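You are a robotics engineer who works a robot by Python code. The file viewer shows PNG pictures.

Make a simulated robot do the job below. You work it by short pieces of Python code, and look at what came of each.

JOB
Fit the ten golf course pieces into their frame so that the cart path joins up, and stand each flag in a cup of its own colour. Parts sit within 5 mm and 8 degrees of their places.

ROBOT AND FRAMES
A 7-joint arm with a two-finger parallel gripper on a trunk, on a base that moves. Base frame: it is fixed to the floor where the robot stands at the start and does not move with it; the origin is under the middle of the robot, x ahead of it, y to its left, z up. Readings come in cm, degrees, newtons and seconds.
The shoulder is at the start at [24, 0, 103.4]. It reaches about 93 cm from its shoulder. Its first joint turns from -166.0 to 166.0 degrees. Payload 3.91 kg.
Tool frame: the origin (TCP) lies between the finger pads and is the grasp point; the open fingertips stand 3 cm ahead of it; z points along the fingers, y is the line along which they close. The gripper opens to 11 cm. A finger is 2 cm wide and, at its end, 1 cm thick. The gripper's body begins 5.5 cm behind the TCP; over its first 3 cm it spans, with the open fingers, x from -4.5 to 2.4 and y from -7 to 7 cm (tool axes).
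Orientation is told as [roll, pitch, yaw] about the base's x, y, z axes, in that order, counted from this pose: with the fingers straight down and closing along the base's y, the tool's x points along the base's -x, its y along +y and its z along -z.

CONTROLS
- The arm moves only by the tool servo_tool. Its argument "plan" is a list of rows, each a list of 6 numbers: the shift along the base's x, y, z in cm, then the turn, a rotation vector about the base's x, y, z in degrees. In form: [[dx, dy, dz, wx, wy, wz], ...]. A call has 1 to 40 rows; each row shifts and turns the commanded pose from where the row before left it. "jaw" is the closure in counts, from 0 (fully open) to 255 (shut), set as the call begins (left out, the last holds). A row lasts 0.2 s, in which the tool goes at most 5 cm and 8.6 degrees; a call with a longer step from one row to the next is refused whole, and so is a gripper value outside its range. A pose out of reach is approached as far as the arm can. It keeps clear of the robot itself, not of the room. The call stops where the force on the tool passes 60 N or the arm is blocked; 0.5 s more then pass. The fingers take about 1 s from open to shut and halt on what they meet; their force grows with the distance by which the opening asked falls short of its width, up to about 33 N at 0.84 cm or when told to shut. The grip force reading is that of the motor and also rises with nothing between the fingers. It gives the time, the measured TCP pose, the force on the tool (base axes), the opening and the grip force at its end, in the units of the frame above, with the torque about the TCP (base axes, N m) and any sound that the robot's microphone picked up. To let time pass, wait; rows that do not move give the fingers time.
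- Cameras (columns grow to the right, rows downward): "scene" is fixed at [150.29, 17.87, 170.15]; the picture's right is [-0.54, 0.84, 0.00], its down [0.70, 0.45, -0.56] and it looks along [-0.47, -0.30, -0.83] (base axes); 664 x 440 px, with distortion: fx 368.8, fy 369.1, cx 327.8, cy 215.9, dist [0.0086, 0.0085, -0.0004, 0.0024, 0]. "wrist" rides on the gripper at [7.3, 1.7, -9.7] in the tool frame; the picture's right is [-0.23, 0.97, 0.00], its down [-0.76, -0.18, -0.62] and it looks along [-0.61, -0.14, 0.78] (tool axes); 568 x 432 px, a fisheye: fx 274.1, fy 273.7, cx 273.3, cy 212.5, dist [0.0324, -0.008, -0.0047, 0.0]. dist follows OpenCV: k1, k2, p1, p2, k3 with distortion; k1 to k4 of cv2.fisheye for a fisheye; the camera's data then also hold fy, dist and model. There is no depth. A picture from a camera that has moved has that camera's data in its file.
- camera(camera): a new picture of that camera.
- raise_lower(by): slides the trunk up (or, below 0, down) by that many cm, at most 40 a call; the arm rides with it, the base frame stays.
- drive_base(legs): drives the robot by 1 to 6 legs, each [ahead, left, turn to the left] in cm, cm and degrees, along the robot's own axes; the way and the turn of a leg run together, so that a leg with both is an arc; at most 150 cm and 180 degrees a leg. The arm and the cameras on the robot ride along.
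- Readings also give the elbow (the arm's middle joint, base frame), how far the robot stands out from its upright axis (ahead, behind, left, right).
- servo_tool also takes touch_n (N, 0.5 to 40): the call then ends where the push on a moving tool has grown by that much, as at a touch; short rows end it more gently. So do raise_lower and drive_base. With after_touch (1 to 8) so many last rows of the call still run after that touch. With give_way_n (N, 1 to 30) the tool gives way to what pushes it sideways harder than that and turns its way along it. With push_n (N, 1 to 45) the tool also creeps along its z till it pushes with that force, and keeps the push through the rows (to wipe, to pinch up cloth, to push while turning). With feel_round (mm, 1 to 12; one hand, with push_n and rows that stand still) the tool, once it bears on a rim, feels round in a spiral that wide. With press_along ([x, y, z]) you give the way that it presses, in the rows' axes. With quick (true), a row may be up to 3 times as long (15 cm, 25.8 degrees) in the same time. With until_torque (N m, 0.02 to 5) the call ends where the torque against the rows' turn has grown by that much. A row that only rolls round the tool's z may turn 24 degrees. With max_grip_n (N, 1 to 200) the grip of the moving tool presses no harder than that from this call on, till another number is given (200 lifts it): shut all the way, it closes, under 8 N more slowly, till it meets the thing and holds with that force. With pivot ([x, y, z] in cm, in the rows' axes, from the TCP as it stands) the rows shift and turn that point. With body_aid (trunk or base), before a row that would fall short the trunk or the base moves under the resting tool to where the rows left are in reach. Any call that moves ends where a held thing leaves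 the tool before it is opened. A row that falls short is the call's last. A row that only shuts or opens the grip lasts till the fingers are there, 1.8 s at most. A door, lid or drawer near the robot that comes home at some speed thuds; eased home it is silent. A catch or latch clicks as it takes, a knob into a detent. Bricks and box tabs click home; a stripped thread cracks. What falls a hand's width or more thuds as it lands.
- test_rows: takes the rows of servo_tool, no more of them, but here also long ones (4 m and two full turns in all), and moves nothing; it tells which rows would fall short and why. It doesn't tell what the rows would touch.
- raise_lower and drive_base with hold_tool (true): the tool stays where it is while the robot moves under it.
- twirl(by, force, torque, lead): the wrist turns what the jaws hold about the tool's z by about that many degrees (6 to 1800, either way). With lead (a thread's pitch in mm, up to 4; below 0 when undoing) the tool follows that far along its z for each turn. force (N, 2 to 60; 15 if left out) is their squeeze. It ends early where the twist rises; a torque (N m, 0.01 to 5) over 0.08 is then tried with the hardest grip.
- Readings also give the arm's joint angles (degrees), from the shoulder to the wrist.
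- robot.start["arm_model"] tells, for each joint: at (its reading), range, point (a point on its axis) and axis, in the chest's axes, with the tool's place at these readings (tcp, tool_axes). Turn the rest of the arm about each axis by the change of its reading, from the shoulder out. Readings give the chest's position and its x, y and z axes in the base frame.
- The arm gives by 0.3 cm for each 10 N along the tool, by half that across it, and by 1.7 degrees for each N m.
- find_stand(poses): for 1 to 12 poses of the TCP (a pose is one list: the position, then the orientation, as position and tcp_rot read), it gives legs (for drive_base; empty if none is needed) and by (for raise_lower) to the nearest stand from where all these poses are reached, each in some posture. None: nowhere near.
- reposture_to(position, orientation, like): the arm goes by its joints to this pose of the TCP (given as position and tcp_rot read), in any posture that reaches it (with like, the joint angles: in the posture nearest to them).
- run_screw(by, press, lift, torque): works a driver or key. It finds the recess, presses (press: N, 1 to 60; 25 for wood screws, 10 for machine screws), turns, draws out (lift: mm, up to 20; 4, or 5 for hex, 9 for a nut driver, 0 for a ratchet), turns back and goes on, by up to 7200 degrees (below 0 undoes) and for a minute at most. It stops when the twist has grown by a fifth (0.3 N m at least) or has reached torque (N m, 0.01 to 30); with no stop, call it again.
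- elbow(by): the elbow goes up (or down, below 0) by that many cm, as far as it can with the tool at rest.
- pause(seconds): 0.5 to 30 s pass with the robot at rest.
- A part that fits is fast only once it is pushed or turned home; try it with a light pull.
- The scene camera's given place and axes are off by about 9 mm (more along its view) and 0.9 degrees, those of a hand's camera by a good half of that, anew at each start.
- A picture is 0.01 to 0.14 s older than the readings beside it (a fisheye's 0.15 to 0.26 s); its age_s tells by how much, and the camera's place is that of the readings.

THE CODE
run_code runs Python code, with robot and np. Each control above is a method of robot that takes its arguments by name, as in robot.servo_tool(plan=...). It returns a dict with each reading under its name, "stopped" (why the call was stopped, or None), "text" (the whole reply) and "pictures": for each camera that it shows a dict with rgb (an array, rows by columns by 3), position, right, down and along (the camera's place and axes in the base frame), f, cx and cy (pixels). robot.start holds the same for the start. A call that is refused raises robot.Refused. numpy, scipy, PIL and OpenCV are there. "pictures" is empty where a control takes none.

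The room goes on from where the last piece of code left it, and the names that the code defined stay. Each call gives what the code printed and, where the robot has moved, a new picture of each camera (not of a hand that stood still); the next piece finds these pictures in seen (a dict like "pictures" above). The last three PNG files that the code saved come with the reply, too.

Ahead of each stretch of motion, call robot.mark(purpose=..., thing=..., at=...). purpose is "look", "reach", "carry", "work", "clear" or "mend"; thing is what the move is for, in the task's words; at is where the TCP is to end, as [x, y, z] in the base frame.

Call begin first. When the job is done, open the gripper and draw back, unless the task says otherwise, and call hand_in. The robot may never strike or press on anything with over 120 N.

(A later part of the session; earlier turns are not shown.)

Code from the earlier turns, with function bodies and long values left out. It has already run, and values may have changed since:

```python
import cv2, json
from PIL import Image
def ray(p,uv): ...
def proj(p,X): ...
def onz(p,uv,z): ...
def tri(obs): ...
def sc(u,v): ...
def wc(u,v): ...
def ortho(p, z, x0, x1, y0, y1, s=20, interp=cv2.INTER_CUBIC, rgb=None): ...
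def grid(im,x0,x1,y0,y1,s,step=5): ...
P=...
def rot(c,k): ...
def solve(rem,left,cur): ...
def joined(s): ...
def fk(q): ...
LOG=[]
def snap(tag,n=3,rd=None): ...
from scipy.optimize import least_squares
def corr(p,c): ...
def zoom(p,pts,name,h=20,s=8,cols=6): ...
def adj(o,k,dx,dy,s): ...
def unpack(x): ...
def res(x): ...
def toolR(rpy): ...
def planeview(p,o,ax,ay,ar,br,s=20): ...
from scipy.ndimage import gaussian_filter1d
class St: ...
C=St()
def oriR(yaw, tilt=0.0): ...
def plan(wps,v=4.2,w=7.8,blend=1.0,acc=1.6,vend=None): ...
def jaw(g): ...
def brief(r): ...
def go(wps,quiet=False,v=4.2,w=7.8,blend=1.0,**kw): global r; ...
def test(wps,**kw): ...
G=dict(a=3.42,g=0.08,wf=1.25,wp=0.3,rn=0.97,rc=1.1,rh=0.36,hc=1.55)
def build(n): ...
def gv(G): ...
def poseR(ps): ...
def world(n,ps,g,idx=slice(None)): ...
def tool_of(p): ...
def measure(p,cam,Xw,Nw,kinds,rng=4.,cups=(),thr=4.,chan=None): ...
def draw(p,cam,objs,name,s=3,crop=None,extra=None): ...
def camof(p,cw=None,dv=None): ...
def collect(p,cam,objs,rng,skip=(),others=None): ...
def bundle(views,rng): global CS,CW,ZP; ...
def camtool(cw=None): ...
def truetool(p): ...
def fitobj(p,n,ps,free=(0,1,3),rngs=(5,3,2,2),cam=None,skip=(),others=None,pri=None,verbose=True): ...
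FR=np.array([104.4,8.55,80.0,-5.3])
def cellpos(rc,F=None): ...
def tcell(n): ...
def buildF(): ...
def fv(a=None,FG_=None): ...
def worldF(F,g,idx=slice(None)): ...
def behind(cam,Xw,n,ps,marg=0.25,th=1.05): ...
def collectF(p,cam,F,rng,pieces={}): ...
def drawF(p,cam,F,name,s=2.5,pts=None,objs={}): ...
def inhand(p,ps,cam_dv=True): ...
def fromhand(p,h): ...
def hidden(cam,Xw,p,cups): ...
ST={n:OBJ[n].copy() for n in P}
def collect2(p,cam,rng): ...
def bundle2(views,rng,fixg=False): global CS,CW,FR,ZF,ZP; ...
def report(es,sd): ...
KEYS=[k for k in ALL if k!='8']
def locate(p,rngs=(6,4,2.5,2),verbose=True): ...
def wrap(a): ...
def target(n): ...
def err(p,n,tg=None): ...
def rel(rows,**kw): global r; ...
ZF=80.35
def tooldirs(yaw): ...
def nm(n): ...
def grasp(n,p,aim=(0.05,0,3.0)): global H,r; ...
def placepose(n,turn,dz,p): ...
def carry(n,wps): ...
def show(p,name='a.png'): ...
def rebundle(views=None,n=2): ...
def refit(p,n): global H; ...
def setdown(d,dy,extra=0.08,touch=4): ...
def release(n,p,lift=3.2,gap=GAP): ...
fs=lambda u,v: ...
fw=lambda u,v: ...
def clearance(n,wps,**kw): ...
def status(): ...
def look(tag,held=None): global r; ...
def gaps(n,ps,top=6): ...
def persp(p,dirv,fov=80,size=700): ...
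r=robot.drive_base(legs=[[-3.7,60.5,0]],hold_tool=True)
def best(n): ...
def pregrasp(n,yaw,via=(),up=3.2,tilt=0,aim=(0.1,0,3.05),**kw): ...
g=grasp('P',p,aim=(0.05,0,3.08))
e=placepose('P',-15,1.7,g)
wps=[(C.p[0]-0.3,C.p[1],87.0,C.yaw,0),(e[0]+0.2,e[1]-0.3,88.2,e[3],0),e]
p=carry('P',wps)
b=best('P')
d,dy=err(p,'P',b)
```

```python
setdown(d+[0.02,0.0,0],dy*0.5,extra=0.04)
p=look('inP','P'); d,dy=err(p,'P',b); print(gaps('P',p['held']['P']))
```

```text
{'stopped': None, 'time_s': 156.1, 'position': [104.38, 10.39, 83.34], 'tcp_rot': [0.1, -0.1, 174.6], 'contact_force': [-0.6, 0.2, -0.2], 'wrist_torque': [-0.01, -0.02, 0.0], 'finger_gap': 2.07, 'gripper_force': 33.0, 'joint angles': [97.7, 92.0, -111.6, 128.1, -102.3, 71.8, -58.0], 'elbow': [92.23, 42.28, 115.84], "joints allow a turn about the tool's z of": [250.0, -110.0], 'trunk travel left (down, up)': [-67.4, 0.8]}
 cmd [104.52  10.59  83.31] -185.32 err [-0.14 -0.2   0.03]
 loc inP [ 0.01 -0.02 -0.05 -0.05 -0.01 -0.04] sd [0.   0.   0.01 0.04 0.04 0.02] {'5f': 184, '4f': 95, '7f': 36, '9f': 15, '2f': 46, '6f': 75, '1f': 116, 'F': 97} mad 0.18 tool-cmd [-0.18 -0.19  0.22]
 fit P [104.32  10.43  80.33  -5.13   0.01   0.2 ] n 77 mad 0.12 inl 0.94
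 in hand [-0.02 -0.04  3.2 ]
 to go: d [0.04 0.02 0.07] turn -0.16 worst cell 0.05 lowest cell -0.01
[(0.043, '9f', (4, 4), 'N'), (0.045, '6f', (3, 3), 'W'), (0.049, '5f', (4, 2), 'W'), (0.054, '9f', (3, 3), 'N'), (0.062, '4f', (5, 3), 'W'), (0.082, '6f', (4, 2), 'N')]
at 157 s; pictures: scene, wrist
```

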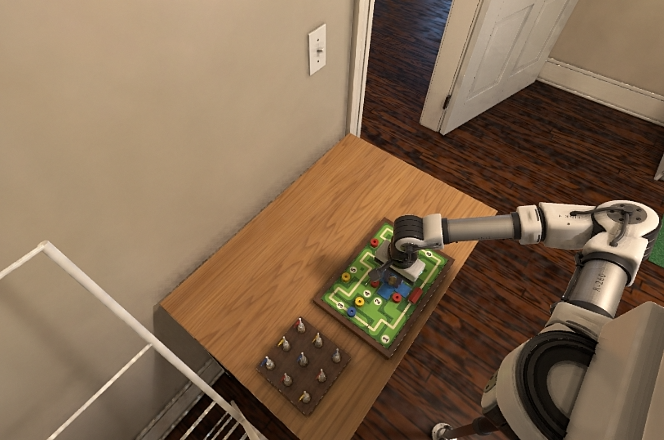

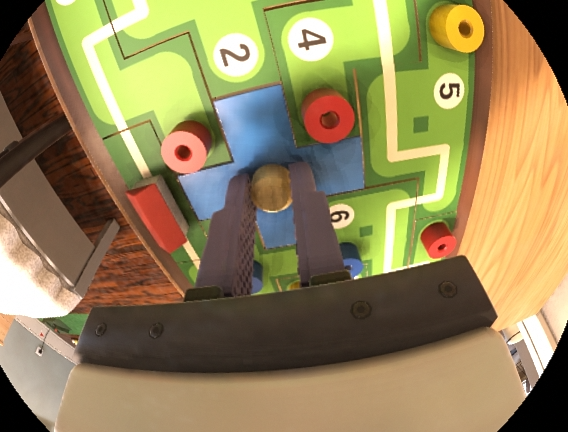

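```python
release('P',p,gap=3.6,lift=3.6)
T={x['tag']:x for x in LOG}
f0=np.array([127.54,-2.66]); FT=-5.75; fu=np.array([np.cos(np.radians(FT)),np.sin(np.radians(FT))]); fv_=np.array([-fu[1],fu[0]])
FL={(i,j):f0+5.52*i*fu+5.52*j*fv_ for i in range(3) for j in range(3)}
COL={(0,0):'r',(0,1):'y',(0,2):'b',(1,0):'y',(1,1):'b',(1,2):'r',(2,0):'b',(2,1):'r',(2,2):'y'}
def side(p,xy,z0=77.5,z1=88,s=70,w=1.6):
    cam=camof(p); v=np.r_[xy-cam['position'][:2],0]; v/=np.linalg.norm(v); rt=np.cross(v,[0,0,1.])
    im=planeview(dict(cam,rgb=p['rgb']),np.r_[xy,0],rt,np.array([0,0,-1.]),(-w,w),(-z1,-z0),s)
    for z in range(int(np.ceil(z0)),int(z1)+1): cv2.line(im,(0,int((z1-z)*s)),(12,int((z1-z)*s)),(0,255,0),1); cv2.putText(im,str(z),(14,int((z1-z)*s)+4),0,0.4,(0,255,0),1)
    cv2.line(im,(int(w*s),0),(int(w*s),im.shape[0]),(255,0,255),1)
    return im[:int((z1-z0)*s)-1,:int(2*w*s)-1]
Image.fromarray(np.hstack([side(T[t],FL[k]) for t,k in [('in3',(0,2)),('in3',(0,1)),('in3',(1,1)),('preP',(0,0)),('preP',(1,0)),('hover5',(0,0))]])).save('a.png')
```

```text
{'stopped': None, 'time_s': 158.1, 'position': [104.45, 10.56, 87.01], 'tcp_rot': [0.2, -0.1, 174.7], 'contact_force': [0.0, 0.1, -0.8], 'wrist_torque': [0.04, 0.0, -0.04], 'finger_gap': 3.56, 'gripper_force': 0.0, 'joint angles': [98.7, 95.1, -107.1, 130.0, -97.4, 73.5, -58.4], 'elbow': [92.28, 43.27, 118.27], "joints allow a turn about the tool's z of": [240.0, -110.0], 'trunk travel left (down, up)': [-67.4, 0.8]}
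 cmd [104.52  10.59  86.91] -185.32 err [-0.07 -0.03  0.1 ]
at 158 s; pictures: scene, wrist, a.png
```

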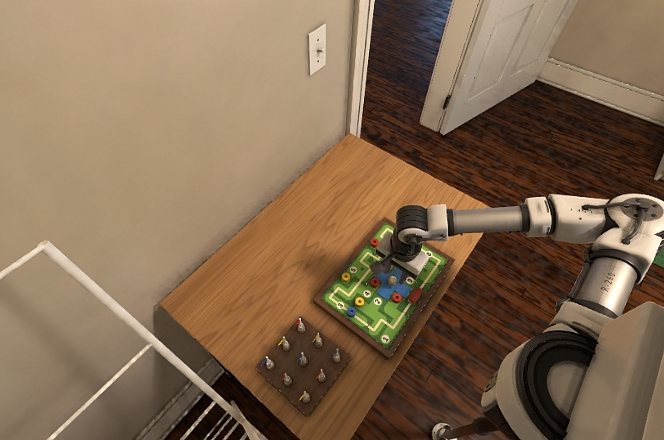

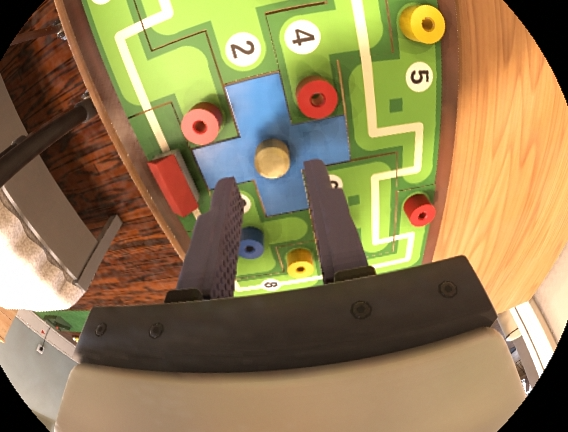

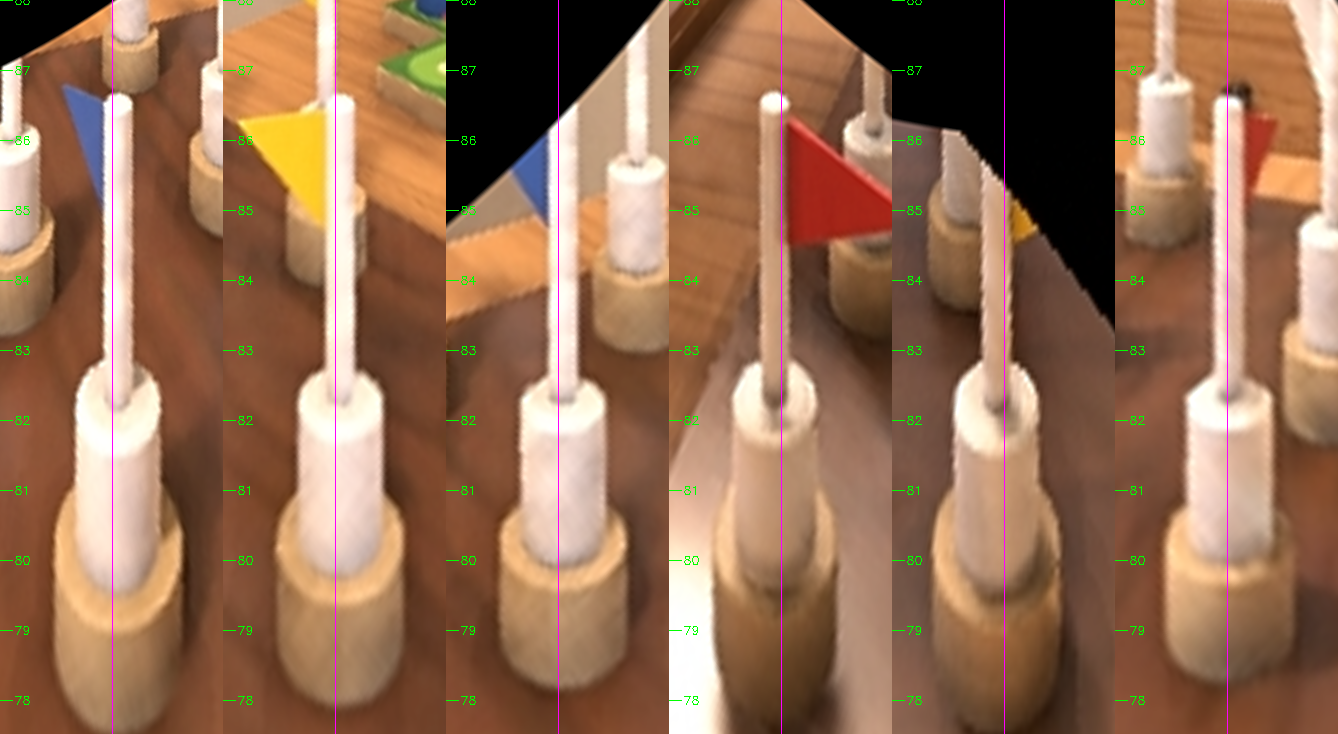

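```python
RK=dict(x=127.5,y=-2.66,th=-5.75,pitch=5.5,zb=78.8,zh=80.22,zs=82.25,zt=86.5,rh=0.9,rs=0.6,rp=0.2,ro=0.36)
RKK=list(RK); INRACK=set(FL); PLACED={}
def flagxy(k,v=None):
    v=v or RK; a=np.radians(v['th']); return np.array([v['x'],v['y']])+v['pitch']*(k[0]*np.array([np.cos(a),np.sin(a)])+k[1]*np.array([-np.sin(a),np.cos(a)]))
def measure2(p,cam,Xw,Nw,Tw,ch,rng,thr=3.):
    uv=proj(cam,Xw); nn=proj(cam,Xw+0.02*Nw)-uv; tg=proj(cam,Xw+0.02*Tw)-uv
    n2=np.stack([-tg[:,1],tg[:,0]],1); n2/=np.linalg.norm(n2,axis=1,keepdims=True); n2*=np.sign((n2*nn).sum(1))[:,None]
    t2=np.stack([-n2[:,1],n2[:,0]],1)
    ok=(uv[:,0]>4)&(uv[:,0]<563)&(uv[:,1]>4)&(uv[:,1]<427)&(np.hypot(uv[:,0]-cam['cx'],uv[:,1]-cam['cy'])<288)
    s=np.arange(-rng-2,rng+2.01,0.25); img=p['rgb'].astype(np.float32); prof=0
    for o in(-0.6,0,0.6):
        q=uv[:,None]+s[None,:,None]*n2[:,None]+o*t2[:,None]
        prof=prof+cv2.remap(img,q[...,0].astype(np.float32),q[...,1].astype(np.float32),cv2.INTER_CUBIC)/3
    f=(prof*ch[:,None]).sum(2); gr=-gaussian_filter1d(f,2.4,axis=1,order=1)*4
    gs=gr*np.exp(-0.5*(s/(rng*1.2))**2); gs[:,abs(s)>rng]=-1e3; i=gs.argmax(1); ar=np.arange(len(i))
    for _ in range(3): i=np.clip(i+np.where(gr[ar,i+1]>gr[ar,i],1,np.where(gr[ar,i-1]>gr[ar,i],-1,0)),2,len(s)-3)
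    a,b,c=gr[ar,i-1],gr[ar,i],gr[ar,i+1]; den=a-2*b+c
    off=s[i]+0.25*np.clip(np.where(den<-1e-6,0.5*(a-c)/np.minimum(den,-1e-6),0),-1,1)
    return ok&(b>thr)&(abs(off)<rng),uv+off[:,None]*n2,n2
cG=np.array([.2,.7,.1]); cB=np.array([0,.2,.8]); cD=np.array([-.4,-.4,-.2])
def racksamples(cam,present):
    # rows: flag key, (z key a, z key b, t), radius key, direction, tangent, channel
    S=[]; Z=np.array([0,0,1.])
    for k in FL:
        v=flagxy(k)-cam['position'][:2]; a0=np.arctan2(v[1],v[0]); dist=np.linalg.norm(v)
        def circ(zk,rk,angs,ch):
            for a in np.radians(angs)+a0: S.append((k,(zk,zk,0),rk,np.array([np.cos(a),np.sin(a),0]),np.array([-np.sin(a),np.cos(a),0]),ch))
        def sil(z0,z1,ts,rk,ch):
            for sg in(1,-1):
                a=a0+sg*(np.pi/2+np.arcsin(min(RK[rk]/dist,0.9)))
                for t in ts: S.append((k,(z0,z1,t),rk,np.array([np.cos(a),np.sin(a),0]),Z,ch))
        circ('zh','rh',np.arange(-90,91,15),cG); circ('zb','rh',np.arange(120,241,20),cG); sil('zb','zh',(.3,.55,.8),'rh',cG)
        if k in present:
            circ('zs','rs',np.arange(-90,91,18),cB); sil('zh','zs',(.25,.45,.65,.85),'rs',cB); circ('zh','rs',np.arange(120,241,20),cB); sil('zs','zt',(.25,.35,.45,.55),'rp',cB)
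        else: circ('zh','ro',np.arange(0,360,30),cD)
    return S
def rackX(S,v):
    xy={k:flagxy(k,v) for k in FL}
    return np.array([(xy[s[0]][0]+v[s[2]]*s[3][0],xy[s[0]][1]+v[s[2]]*s[3][1],v[s[1][0]]*(1-s[1][2])+v[s[1][1]]*s[1][2]) for s in S])
def cylhide(cam,Xw,cyls,own=None):
    o=cam['position']; d=Xw-o; bad=np.zeros(len(Xw),bool)
    for j,(xy,z0,z1,rad) in enumerate(cyls):
        t0=(z1-o[2])/d[:,2]; t1=np.minimum((z0-o[2])/d[:,2],1.0); t=((xy-o[:2])@d[:,:2].T)/(d[:,:2]**2).sum(1); t=np.clip(t,t0,np.maximum(t1,t0))
        hit=(t0<t1-1e-3)&(np.linalg.norm(o[:2]+d[:,:2]*t[:,None]-xy,axis=1)<rad+0.1)
        on=(np.linalg.norm(Xw[:,:2]-xy,axis=1)<rad+0.02)&(Xw[:,2]>z0-0.02)
        bad|=hit&~on
    return bad
def flagcyls(xy,zh):
    o=zh-RK['zh']
    return [(xy,zh,RK['zs']+o,RK['rs']),(xy,RK['zs']+o,RK['zt']+o,RK['rp'])]+[(xy+t*fu,85.5+o-w,85.5+o+w,0.3) for t,w in((.5,.8),(1,.6),(1.5,.4),(2,.2))]
def collectR(p,cam,rng):
    S=racksamples(cam,p['rack']); Xw=rackX(S,RK)
    ok,m,n2=measure2(p,cam,Xw,np.array([s[3] for s in S]),np.array([s[4] for s in S]),np.array([s[5] for s in S]),rng)
    ok&=~hidden(cam,Xw,p,())&~cylhide(cam,Xw,[c for k in p['rack'] for c in flagcyls(flagxy(k),RK['zh'])]+p.get('cyls',[]))
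    for hn,hp in p['held'].items():
        if hn in P: ok&=~behind(cam,Xw,hn,hp)
    return [s for s,o in zip(S,ok) if o],m[ok],n2[ok]
def fitrack(views,rng):
    obs=[collectR(p,camof(p),rng) for p in views]; x0=np.array([RK[k] for k in RKK])
    def f(x,raw=False):
        v=dict(zip(RKK,x)); e=np.concatenate([((proj(camof(p),rackX(S,v))-m)*n2).sum(1) for p,(S,m,n2) in zip(views,obs) if len(S)])
        if raw: return e
        e=e/0.6; return np.r_[np.sign(e)*np.sqrt(np.log1p(e*e)),(x-x0)/1.0]
    s=least_squares(f,x0); RK.update(zip(RKK,s.x)); e=f(s.x,True)
    print([len(o[0]) for o in obs],'mad',np.median(abs(e)).round(2),{k:round(float(v),2) for k,v in RK.items()})
RV=[T[t] for t in('hover3','in3','hover4','in4','hover1','in1','preP','gripP','hover5','in5')]
for x in RV: x['rack']=set(FL)
for rng in(3,2,2): fitrack(RV,rng)
def showR(p,name='a.png',s=2.5,extra=None):
    cam=camof(p); S,m,n2=collectR(p,cam,2); im=cv2.resize(p['rgb'],None,fx=s,fy=s,interpolation=cv2.INTER_CUBIC)
    for u,v in proj(cam,rackX(S,RK)): cv2.circle(im,(int(((u+.5)*s-.5)*16),int(((v+.5)*s-.5)*16)),18,(0,255,255),-1,cv2.LINE_AA,4)
    Image.fromarray(im[:int(330*s)]).save(name)
showR(T['in3'])
for k in [(0,0),(0,2),(1,2),(2,0),(2,1),(2,2)]:
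    for yaw in(-365.7,-350):
        xy=flagxy(k); rows,_=plan([(xy[0],xy[1],93,yaw,0),(xy[0],xy[1],83.3,yaw,0)]); print(k,yaw,robot.test_rows(plan=rows)['text'][:150].replace('\n',' '))
```

```text
[333, 287, 111, 80, 255, 211, 102, 75, 326, 268] mad 0.25 {'x': 127.48, 'y': -2.69, 'th': -5.74, 'pitch': 5.51, 'zb': 79.03, 'zh': 80.42, 'zs': 82.29, 'zt': 86.47, 'rh': 0.89, 'rs': 0.6, 'rp': 0.2, 'ro': 0.36}
[328, 286, 107, 77, 254, 219, 101, 78, 311, 260] mad 0.23 {'x': 127.48, 'y': -2.69, 'th': -5.72, 'pitch': 5.51, 'zb': 79.02, 'zh': 80.48, 'zs': 82.29, 'zt': 86.47, 'rh': 0.89, 'rs': 0.6, 'rp': 0.2, 'ro': 0.36}
[330, 286, 107, 75, 252, 219, 104, 79, 318, 260] mad 0.23 {'x': 127.48, 'y': -2.69, 'th': -5.72, 'pitch': 5.51, 'zb': 79.02, 'zh': 80.49, 'zs': 82.3, 'zt': 86.47, 'rh': 0.88, 'rs': 0.6, 'rp': 0.2, 'ro': 0.36}
(0, 0) -365.7 every row is in reach
(0, 0) -350 every row is in reach
(0, 2) -365.7 every row is in reach
(0, 2) -350 every row is in reach
(1, 2) -365.7 every row is in reach
(1, 2) -350 every row is in reach
(2, 0) -365.7 every row is in reach
(2, 0) -350 every row is in reach
(2, 1) -365.7 every row is in reach
(2, 1) -350 every row is in reach
(2, 2) -365.7 would fall short: row 25 (row 25: joint 6, 7 at its end (1 is at the shoulder); short by 1.4 cm and 6.0 degrees; another posture of the arm reaches th
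(2, 2) -350 every row is in reach
at 158 s; pictures: scene, wrist, a.png
```

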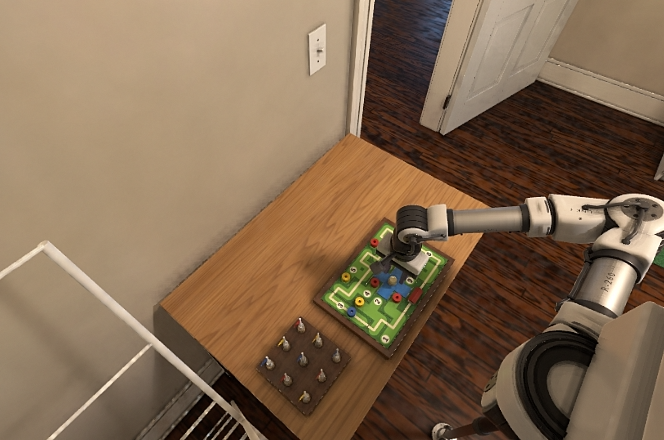

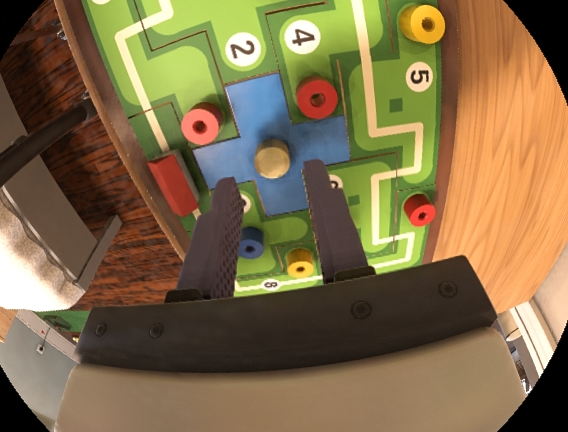

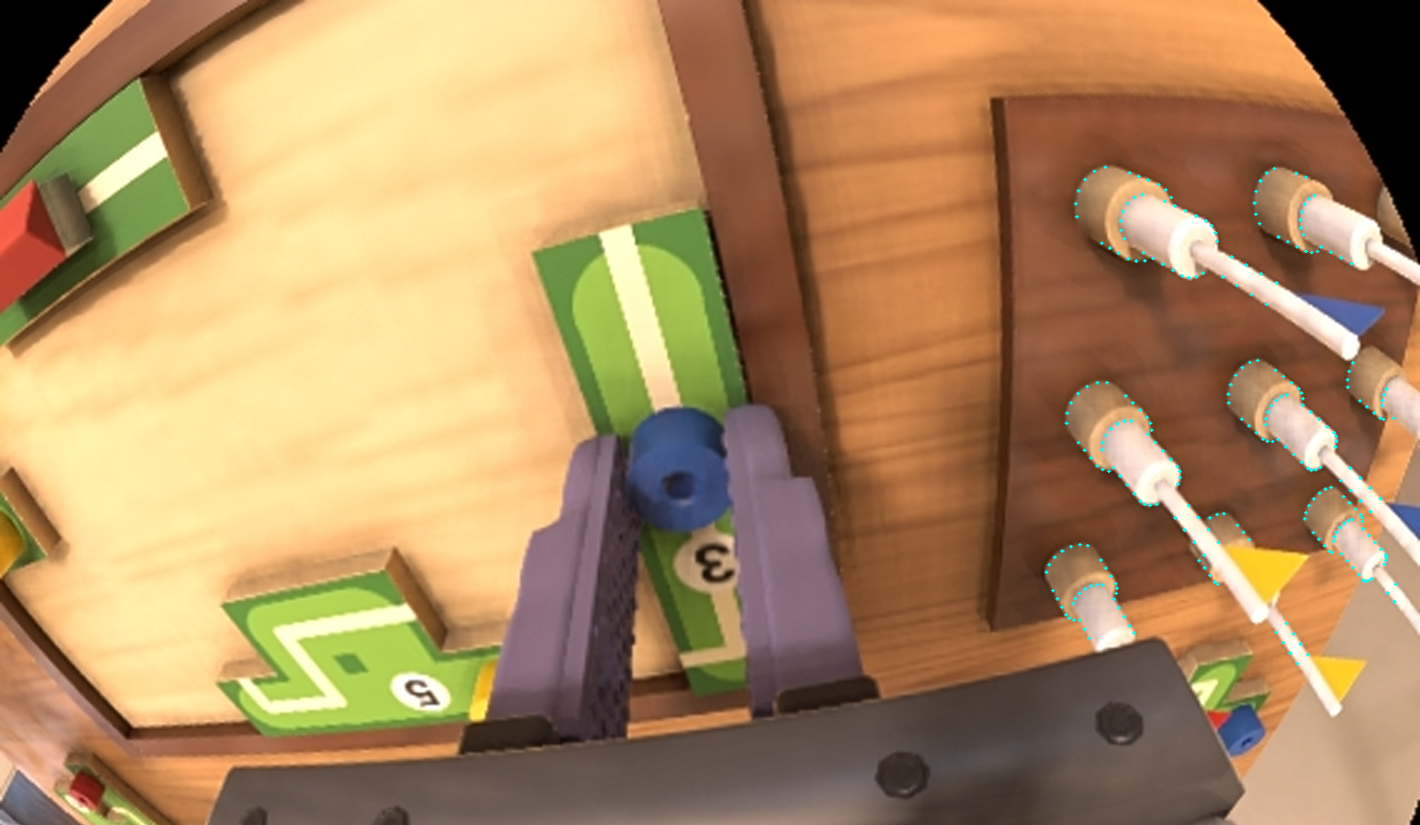

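```python
OFF=np.array([-0.09,-0.16,0.19]); FGAP=2.9
CN={'r':'red','y':'yellow','b':'blue'}
def locate2(p,rngs=(4,3,2,2),skipflag=None):
    for rng in rngs:
        cam=camof(p); ob=collect2(p,cam,rng); Xs=[];ms=[];ns=[]
        for o in ob:
            Xw=worldF(FR,fv(),o[1])[0] if o[0]=='F' else world(o[0][0],ST[o[0]],gv(G),o[1])[0]
            ok=~cylhide(cam,Xw,p.get('cyls',[])+[c for k in p['rack'] for c in flagcyls(flagxy(k),RK['zh'])])
            Xs.append(Xw[ok]); ms.append(o[2][ok]); ns.append(o[3][ok])
        S,m,n2=collectR(p,cam,rng)
        if len(S): Xs.append(rackX(S,RK)); ms.append(m); ns.append(n2)
        Xw,m,n2=np.vstack(Xs),np.vstack(ms),np.vstack(ns)
        def f(d,raw=False):
            e=((proj(camof(p,dv=d),Xw)-m)*n2).sum(1)
            if raw: return e
            e=e/(0.4 if rng<3.5 else 1.5); return np.r_[np.sign(e)*np.sqrt(np.log1p(e*e))*(0.57 if rng<3.5 else 1.5),d/[.12,.12,.12,.1,.1,.15]]
        s=least_squares(f,p['dv']); p['dv']=s.x
    e=f(s.x,True); sd=np.sqrt(np.diag(np.linalg.inv(s.jac.T@s.jac)))
    print(' loc',p['tag'],s.x.round(2),'sd',sd.round(2),'n',len(e),'rack',len(S),'mad',np.median(abs(e)).round(2),'tool-cmd',(truetool(p)[0]-p['cmd'][:3]).round(2))
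FLOG=[]
def lookf(tag,holding=False):
    global r
    st=r['stopped']; r=robot.pause(seconds=0.5); r['stopped']=st
    p=snap(tag); LOG.pop(); FLOG.append(p); p['dv']=np.zeros(6); p['keys']=list(KEYS); p['held']={}; p['cmd']=np.r_[C.p,C.yaw,C.tilt]; p['rack']=set(INRACK)
    p['cyls']=[c for n in PLACED for c in flagcyls(ST[n+'f'][:2],ZF+1.5)]
    if holding:
        tp,Rt=tool_of(p); p['cyls']+=[(tp[:2],tp[2]-4.9,tp[2]+3,0.65)]
    locate2(p); return p
def crop(p,name='a.png',box=(200,110,350,290),s=7,pts=None):
    im=cv2.resize(p['rgb'][box[1]:box[3],box[0]:box[2]],None,fx=s,fy=s,interpolation=cv2.INTER_CUBIC)
    if pts is not None:
        for u,v in proj(camof(p),pts): cv2.circle(im,(int(((u-box[0]+.5)*s-.5)*16),int(((v-box[1]+.5)*s-.5)*16)),22,(0,255,255),-1,cv2.LINE_AA,4)
    if name: Image.fromarray(im).save(name)
    return im
ZFG=83.75
def toflag(k,yaw,via,**kw):
    xy=flagxy(k); robot.mark(purpose='reach',thing=CN[COL[k]]+' flag',at=[float(xy[0]),float(xy[1]),ZFG])
    wps=list(via)+[(xy[0]-OFF[0],xy[1]-OFF[1],86.0,yaw,0)]
    test(wps); go(wps,**kw); p=lookf('pre%d%d'%k); tp,Rt=truetool(p)
    print(' flag in tool',((np.r_[xy,RK['zh']]-tp)@Rt).round(2)); return p
k=(0,2); xy=flagxy(k)
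p=toflag(k,-360,[(C.p[0]+4,C.p[1]-1.5,89.5,C.yaw-25,0),(xy[0]-2,xy[1],92,-350,0),(xy[0]+0.1,xy[1]+0.15,91,-360,0)],jaw=jaw(FGAP))
showR(p)
```

```text
26 every row is in reach
{'stopped': None, 'time_s': 163.8, 'position': [128.6, 8.33, 86.2], 'tcp_rot': [0.4, 0.1, -0.1], 'contact_force': [0.2, -0.1, -0.4], 'wrist_torque': [-0.01, -0.02, 0.03], 'finger_gap': 2.86, 'gripper_force': 0.1, 'joint angles': [65.8, 80.7, -106.7, 140.7, -108.4, 87.1, 161.5], 'elbow': [95.78, 23.12, 109.71], "joints allow a turn about the tool's z of": [10.0, -340.0], 'trunk travel left (down, up)': [-67.4, 0.8]}
 cmd [128.67   8.44  86.  ] -360.0 err [-0.07 -0.11  0.2 ]
 loc pre02 [ 0.    0.03  0.18  0.02 -0.04 -0.08] sd [0.01 0.01 0.02 0.08 0.07 0.05] n 308 rack 239 mad 0.15 tool-cmd [-0.03  0.    0.31]
 flag in tool [ 0.06 -0.19  5.82]
at 164 s; pictures: scene, wrist, a.png
```

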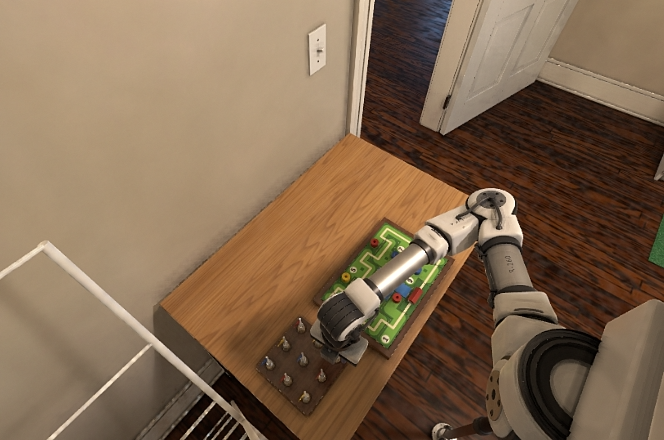

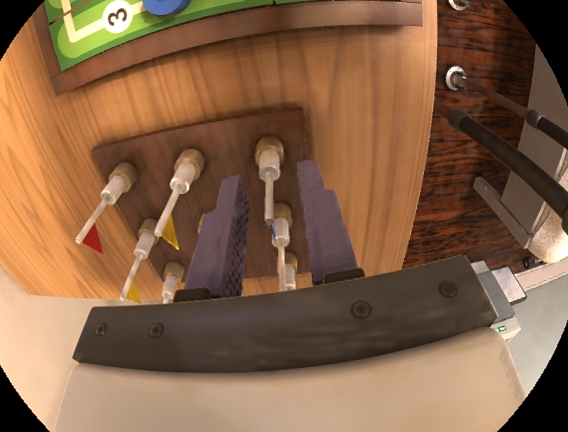

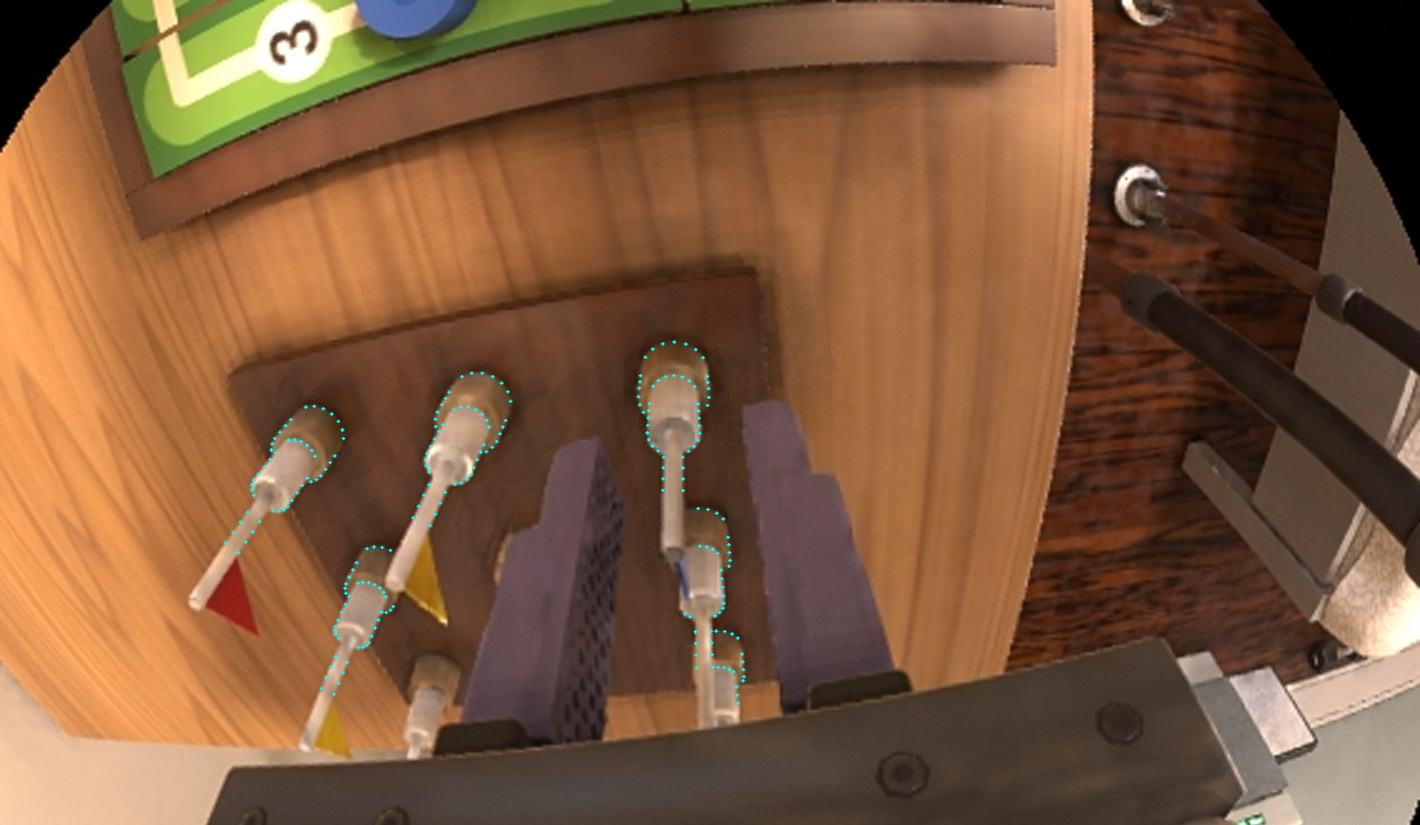

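```python
def gripflag(k,p,aim=(0.0,-0.025,3.26)):
    global r,HF
    tp,Rt=truetool(p); B=np.r_[flagxy(k),RK['zh']]; cur=(B-tp)@Rt; mv=Rt@(cur-np.array(aim))
    e=C.p+mv; go([(e[0],e[1],e[2],C.yaw,0)],v=1.8,quiet=True); print(' force',r['contact_force'])
    r=robot.servo_tool(plan=[[0]*6],jaw=255); print(' gap',r['finger_gap'],r['gripper_force'],r['mean force'])
    g=lookf('grip%d%d'%k); tp,Rt=truetool(g); HF=((B-tp)@Rt,Rt.T@np.array([0,0,1.])); print(' flag in hand',HF[0].round(2),HF[1].round(3))
    INRACK.discard(k); return g
g=gripflag(k,p)
def flagpts(p,pin=1.2,rpin=0.28):
    tp,Rt=truetool(p); B=tp+Rt@HF[0]; ax=Rt@HF[1]; a=np.radians(np.arange(0,360,24)); c=np.stack([np.cos(a),np.sin(a),0*a],1)
    return np.vstack([B+0.6*c,B+1.8*ax+0.6*c,B+6*ax+0.2*c[::2],B-pin*ax+rpin*c])
Image.fromarray(np.hstack([crop(g,None,(220,130,330,300),6),crop(g,None,(220,130,330,300),6,flagpts(g))])).save('a.png')
```

```text
force [-0.7, -0.2, -0.6]
 gap 1.04 33.4 [0.06, 0.13, 0.38]
 loc grip02 [-0.03 -0.    0.11  0.02 -0.03 -0.04] sd [0.01 0.01 0.02 0.08 0.07 0.05] n 211 rack 160 mad 0.19 tool-cmd [-0.05 -0.05  0.27]
 flag in hand [-0.01  0.03  3.22] [-0.002  0.004 -1.   ]
at 167 s; pictures: scene, wrist, a.png
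```

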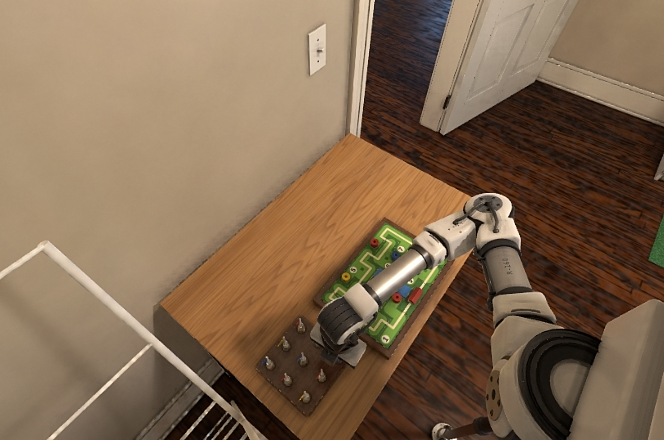

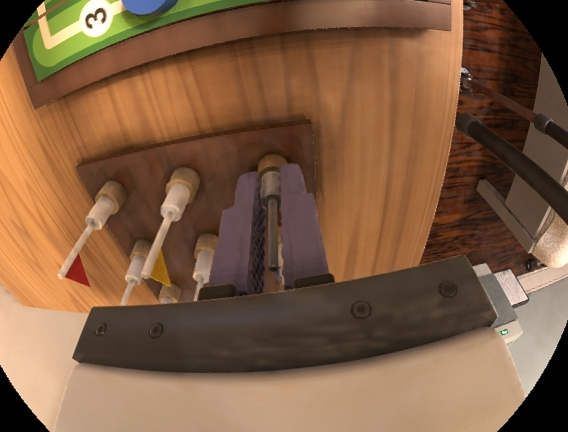

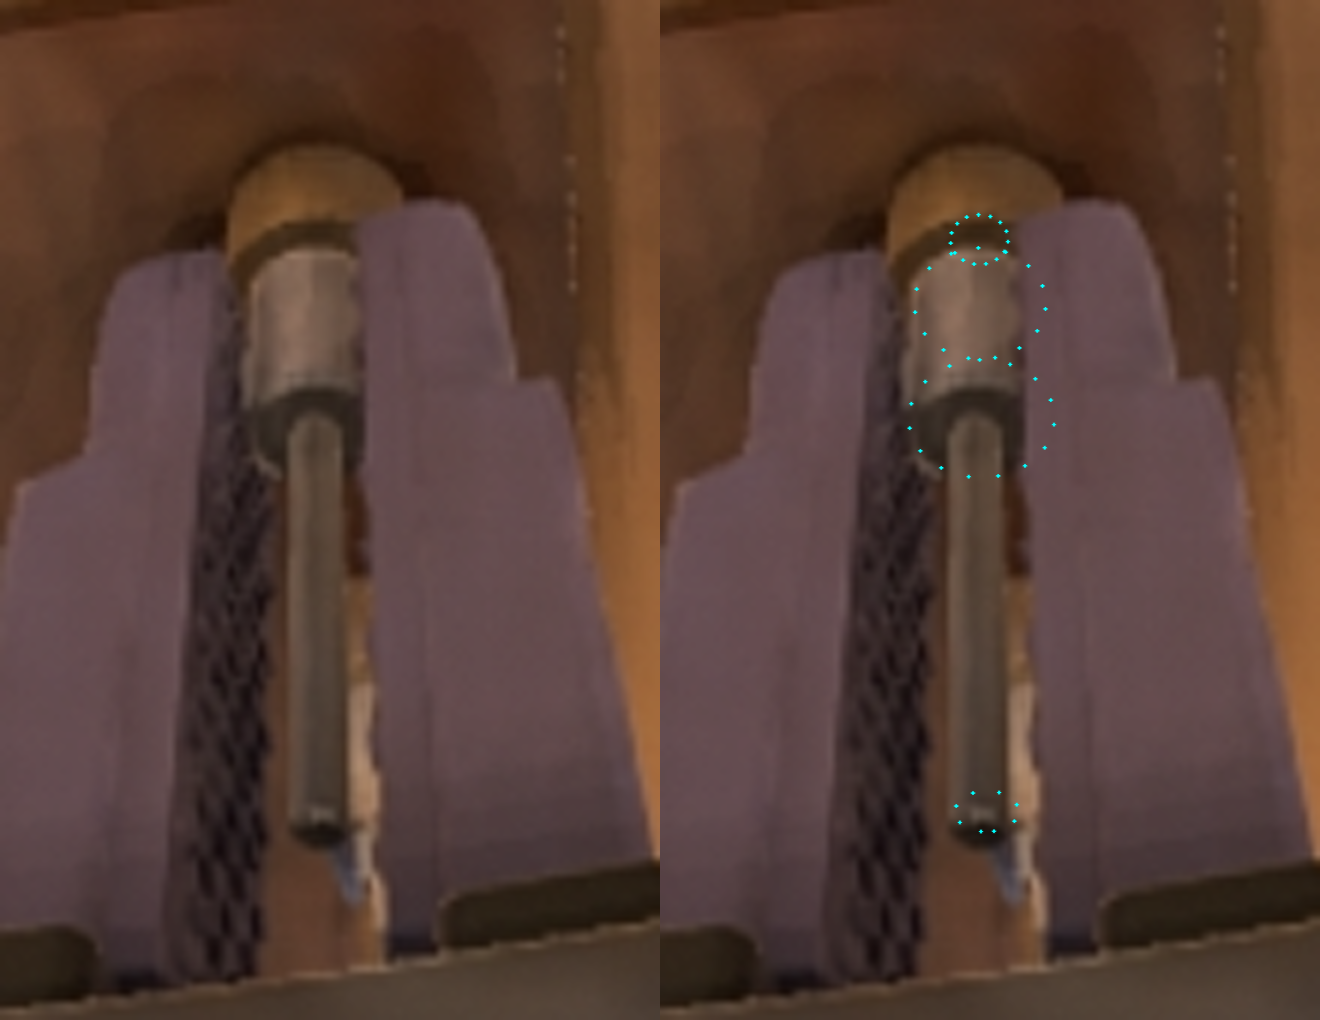

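```python
PIN=1.4
def cuptop(n): return np.r_[ST[n+'f'][:2],ZF+G['hc']]
def carryflag(k,n,yaw,via=(),zc=88.4,gap=0.55):
    c=cuptop(n); Rt=oriR(yaw); e=c+[0,0,PIN+gap]-Rt@HF[0]-OFF
    wps=[(C.p[0],C.p[1],zc,C.yaw,0)]+list(via)+[(e[0],e[1],max(zc,via[-1][2] if via else 0),yaw,0),(e[0],e[1],e[2],yaw,0)]
    test(wps); robot.mark(purpose='carry',thing=CN[COL[k]]+' flag',at=[float(e[0]),float(e[1]),85.0])
    go(wps); return lookf('hoverf'+n,True)
HF=(np.array([HF[0][0],-0.02,HF[0][2]]),np.array([0,0,-1.]))
p=carryflag(k,'3',-360)
a=np.radians(np.arange(0,360,20)); circ=np.stack([np.cos(a),np.sin(a),0*a],1)
Image.fromarray(np.hstack([crop(p,None,(235,120,310,230),9),crop(p,None,(235,120,310,230),9,np.vstack([flagpts(p,PIN),cuptop('3')+0.38*circ,cuptop('3')+1.11*circ]))])).save('a.png')
```

```text
6 every row is in reach
{'stopped': None, 'time_s': 168.4, 'position': [117.59, 5.94, 87.0], 'tcp_rot': [0.1, 0.0, -0.1], 'contact_force': [-0.2, -0.4, -0.1], 'wrist_torque': [-0.03, 0.01, -0.01], 'finger_gap': 1.04, 'gripper_force': 32.9, 'joint angles': [80.7, 85.5, -103.3, 134.6, -102.4, 83.8, 139.7], 'elbow': [92.63, 31.66, 111.86], "joints allow a turn about the tool's z of": [30.0, -310.0], 'trunk travel left (down, up)': [-67.3, 1.0]}
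 cmd [117.69   5.91  86.84] -360.0 err [-0.1   0.03  0.16]
 loc hoverf3 [ 0.05  0.09 -0.07 -0.02 -0.03 -0.06] sd [0.01 0.01 0.01 0.05 0.07 0.03] n 657 rack 0 mad 0.18 tool-cmd [-0.1   0.01  0.24]
at 169 s; pictures: scene, wrist, a.png
```

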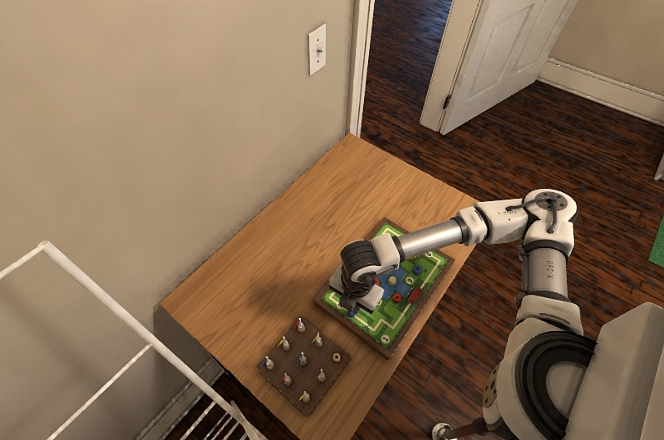

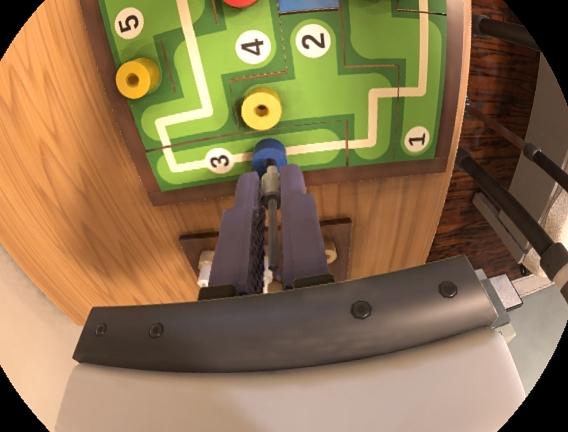

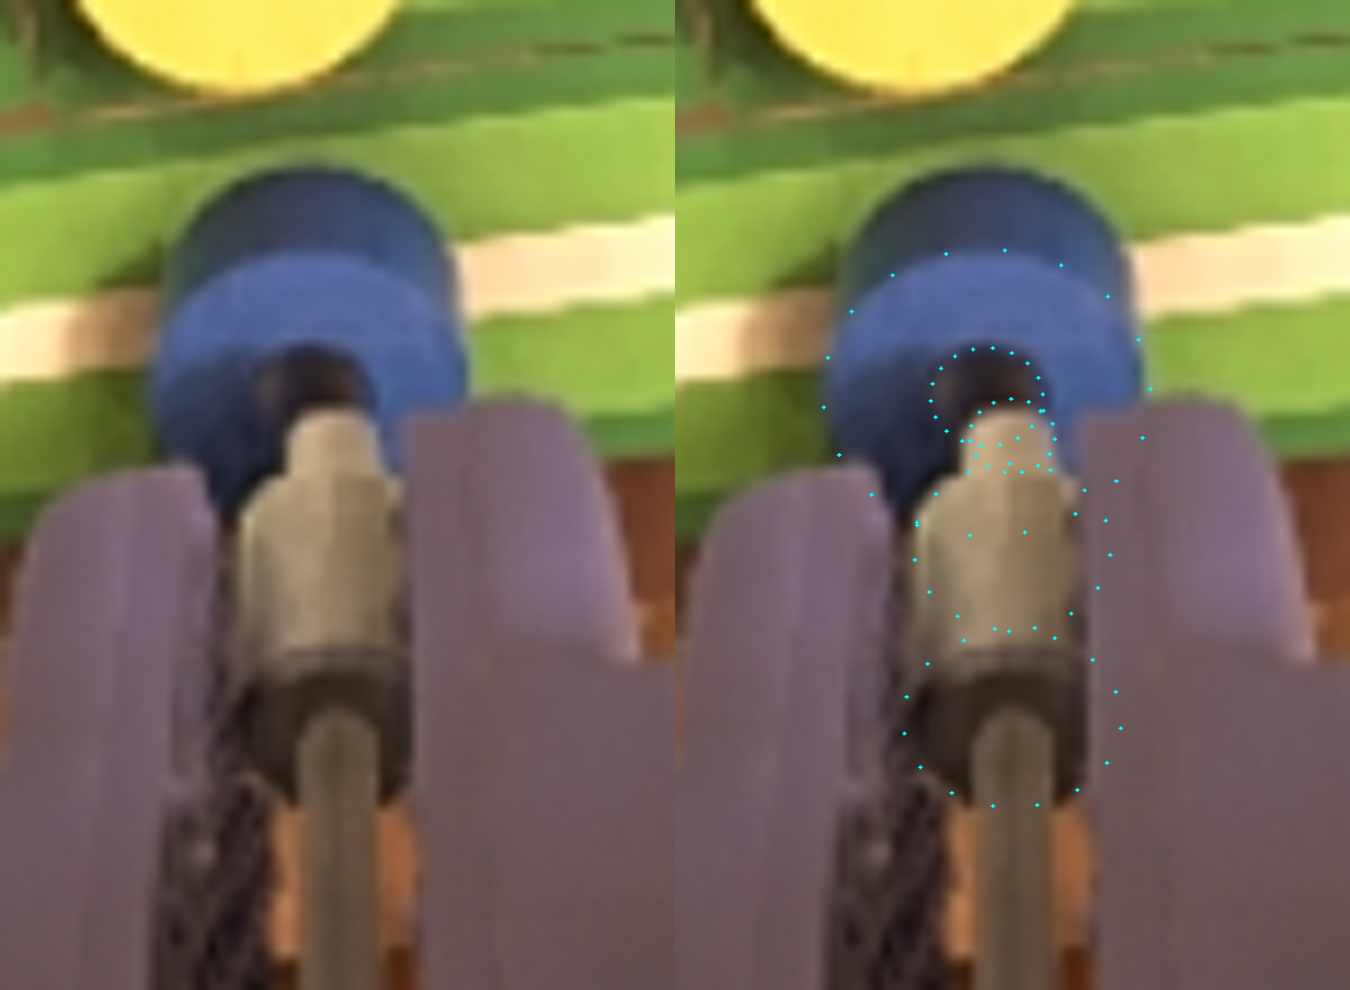

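```python
PIN=1.3
def ferr(p,n):
    tp,Rt=truetool(p); B=tp+Rt@HF[0]; ax=Rt@HF[1]; tip=B-PIN*ax; c=cuptop(n)
    d=np.r_[(c-tip)[:2],c[2]-B[2]]; print(' to go',d.round(2),'lean',np.degrees(ax[:2]).round(1)); return d
def insert(d,extra=0.08,touch=4):
    rest=d[2]-extra+0.2
    return rel([[d[0],d[1],-0.2,0,0,0],[0,0,-0.2,0,0,0],[0,0,-0.25,0,0,0]]+[[0,0,(rest+0.45)*f,0,0,0] for f in(0.28,0.32,0.28,0.12)],touch_n=touch)
d=ferr(p,'3'); insert(d)
p=lookf('inf3',True); d=ferr(p,'3')
def fview(p,n):
    Image.fromarray(np.hstack([crop(p,None,(235,120,310,230),7),crop(p,None,(235,120,310,230),7,np.vstack([flagpts(p,PIN,0.3),cuptop(n)+0.38*circ,cuptop(n)+1.11*circ]))])).save('a.png')
fview(p,'3')
```

```text
to go [-0.01 -0.17 -2.  ] lean [-0.2 -0.1]
{'stopped': "stopped in row 7: the force on the tool changed by as much as was asked; the commanded pose now lies on the row's line, as far along as the tool got", 'time_s': 171.1, 'position': [117.6, 5.82, 85.08], 'tcp_rot': [0.1, 0.0, -0.1], 'contact_force': [0.0, 0.0, 0.0], 'wrist_torque': [0.03, 0.0, -0.02], 'finger_gap': 1.04, 'gripper_force': 32.7, 'joint angles': [80.3, 84.3, -106.0, 133.3, -105.1, 82.5, 139.5], 'elbow': [92.88, 31.6, 111.15], "joints allow a turn about the tool's z of": [40.0, -310.0], 'trunk travel left (down, up)': [-67.2, 1.0], 'stopped in row 7': "the force on the tool changed by as much as was asked; the commanded pose now lies on the row's line, as far along as the tool got"}
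 cmd [117.68   5.73  84.76] -360.0 err [-0.08  0.09  0.32]
 loc inf3 [ 0.02 -0.06 -0.01 -0.04 -0.07  0.01] sd [0.01 0.01 0.01 0.04 0.06 0.03] n 634 rack 0 mad 0.2 tool-cmd [-0.14  0.01  0.38]
 to go [ 0.04 -0.   -0.06] lean [-0.2 -0.1]
at 172 s; pictures: scene, wrist, a.png
```

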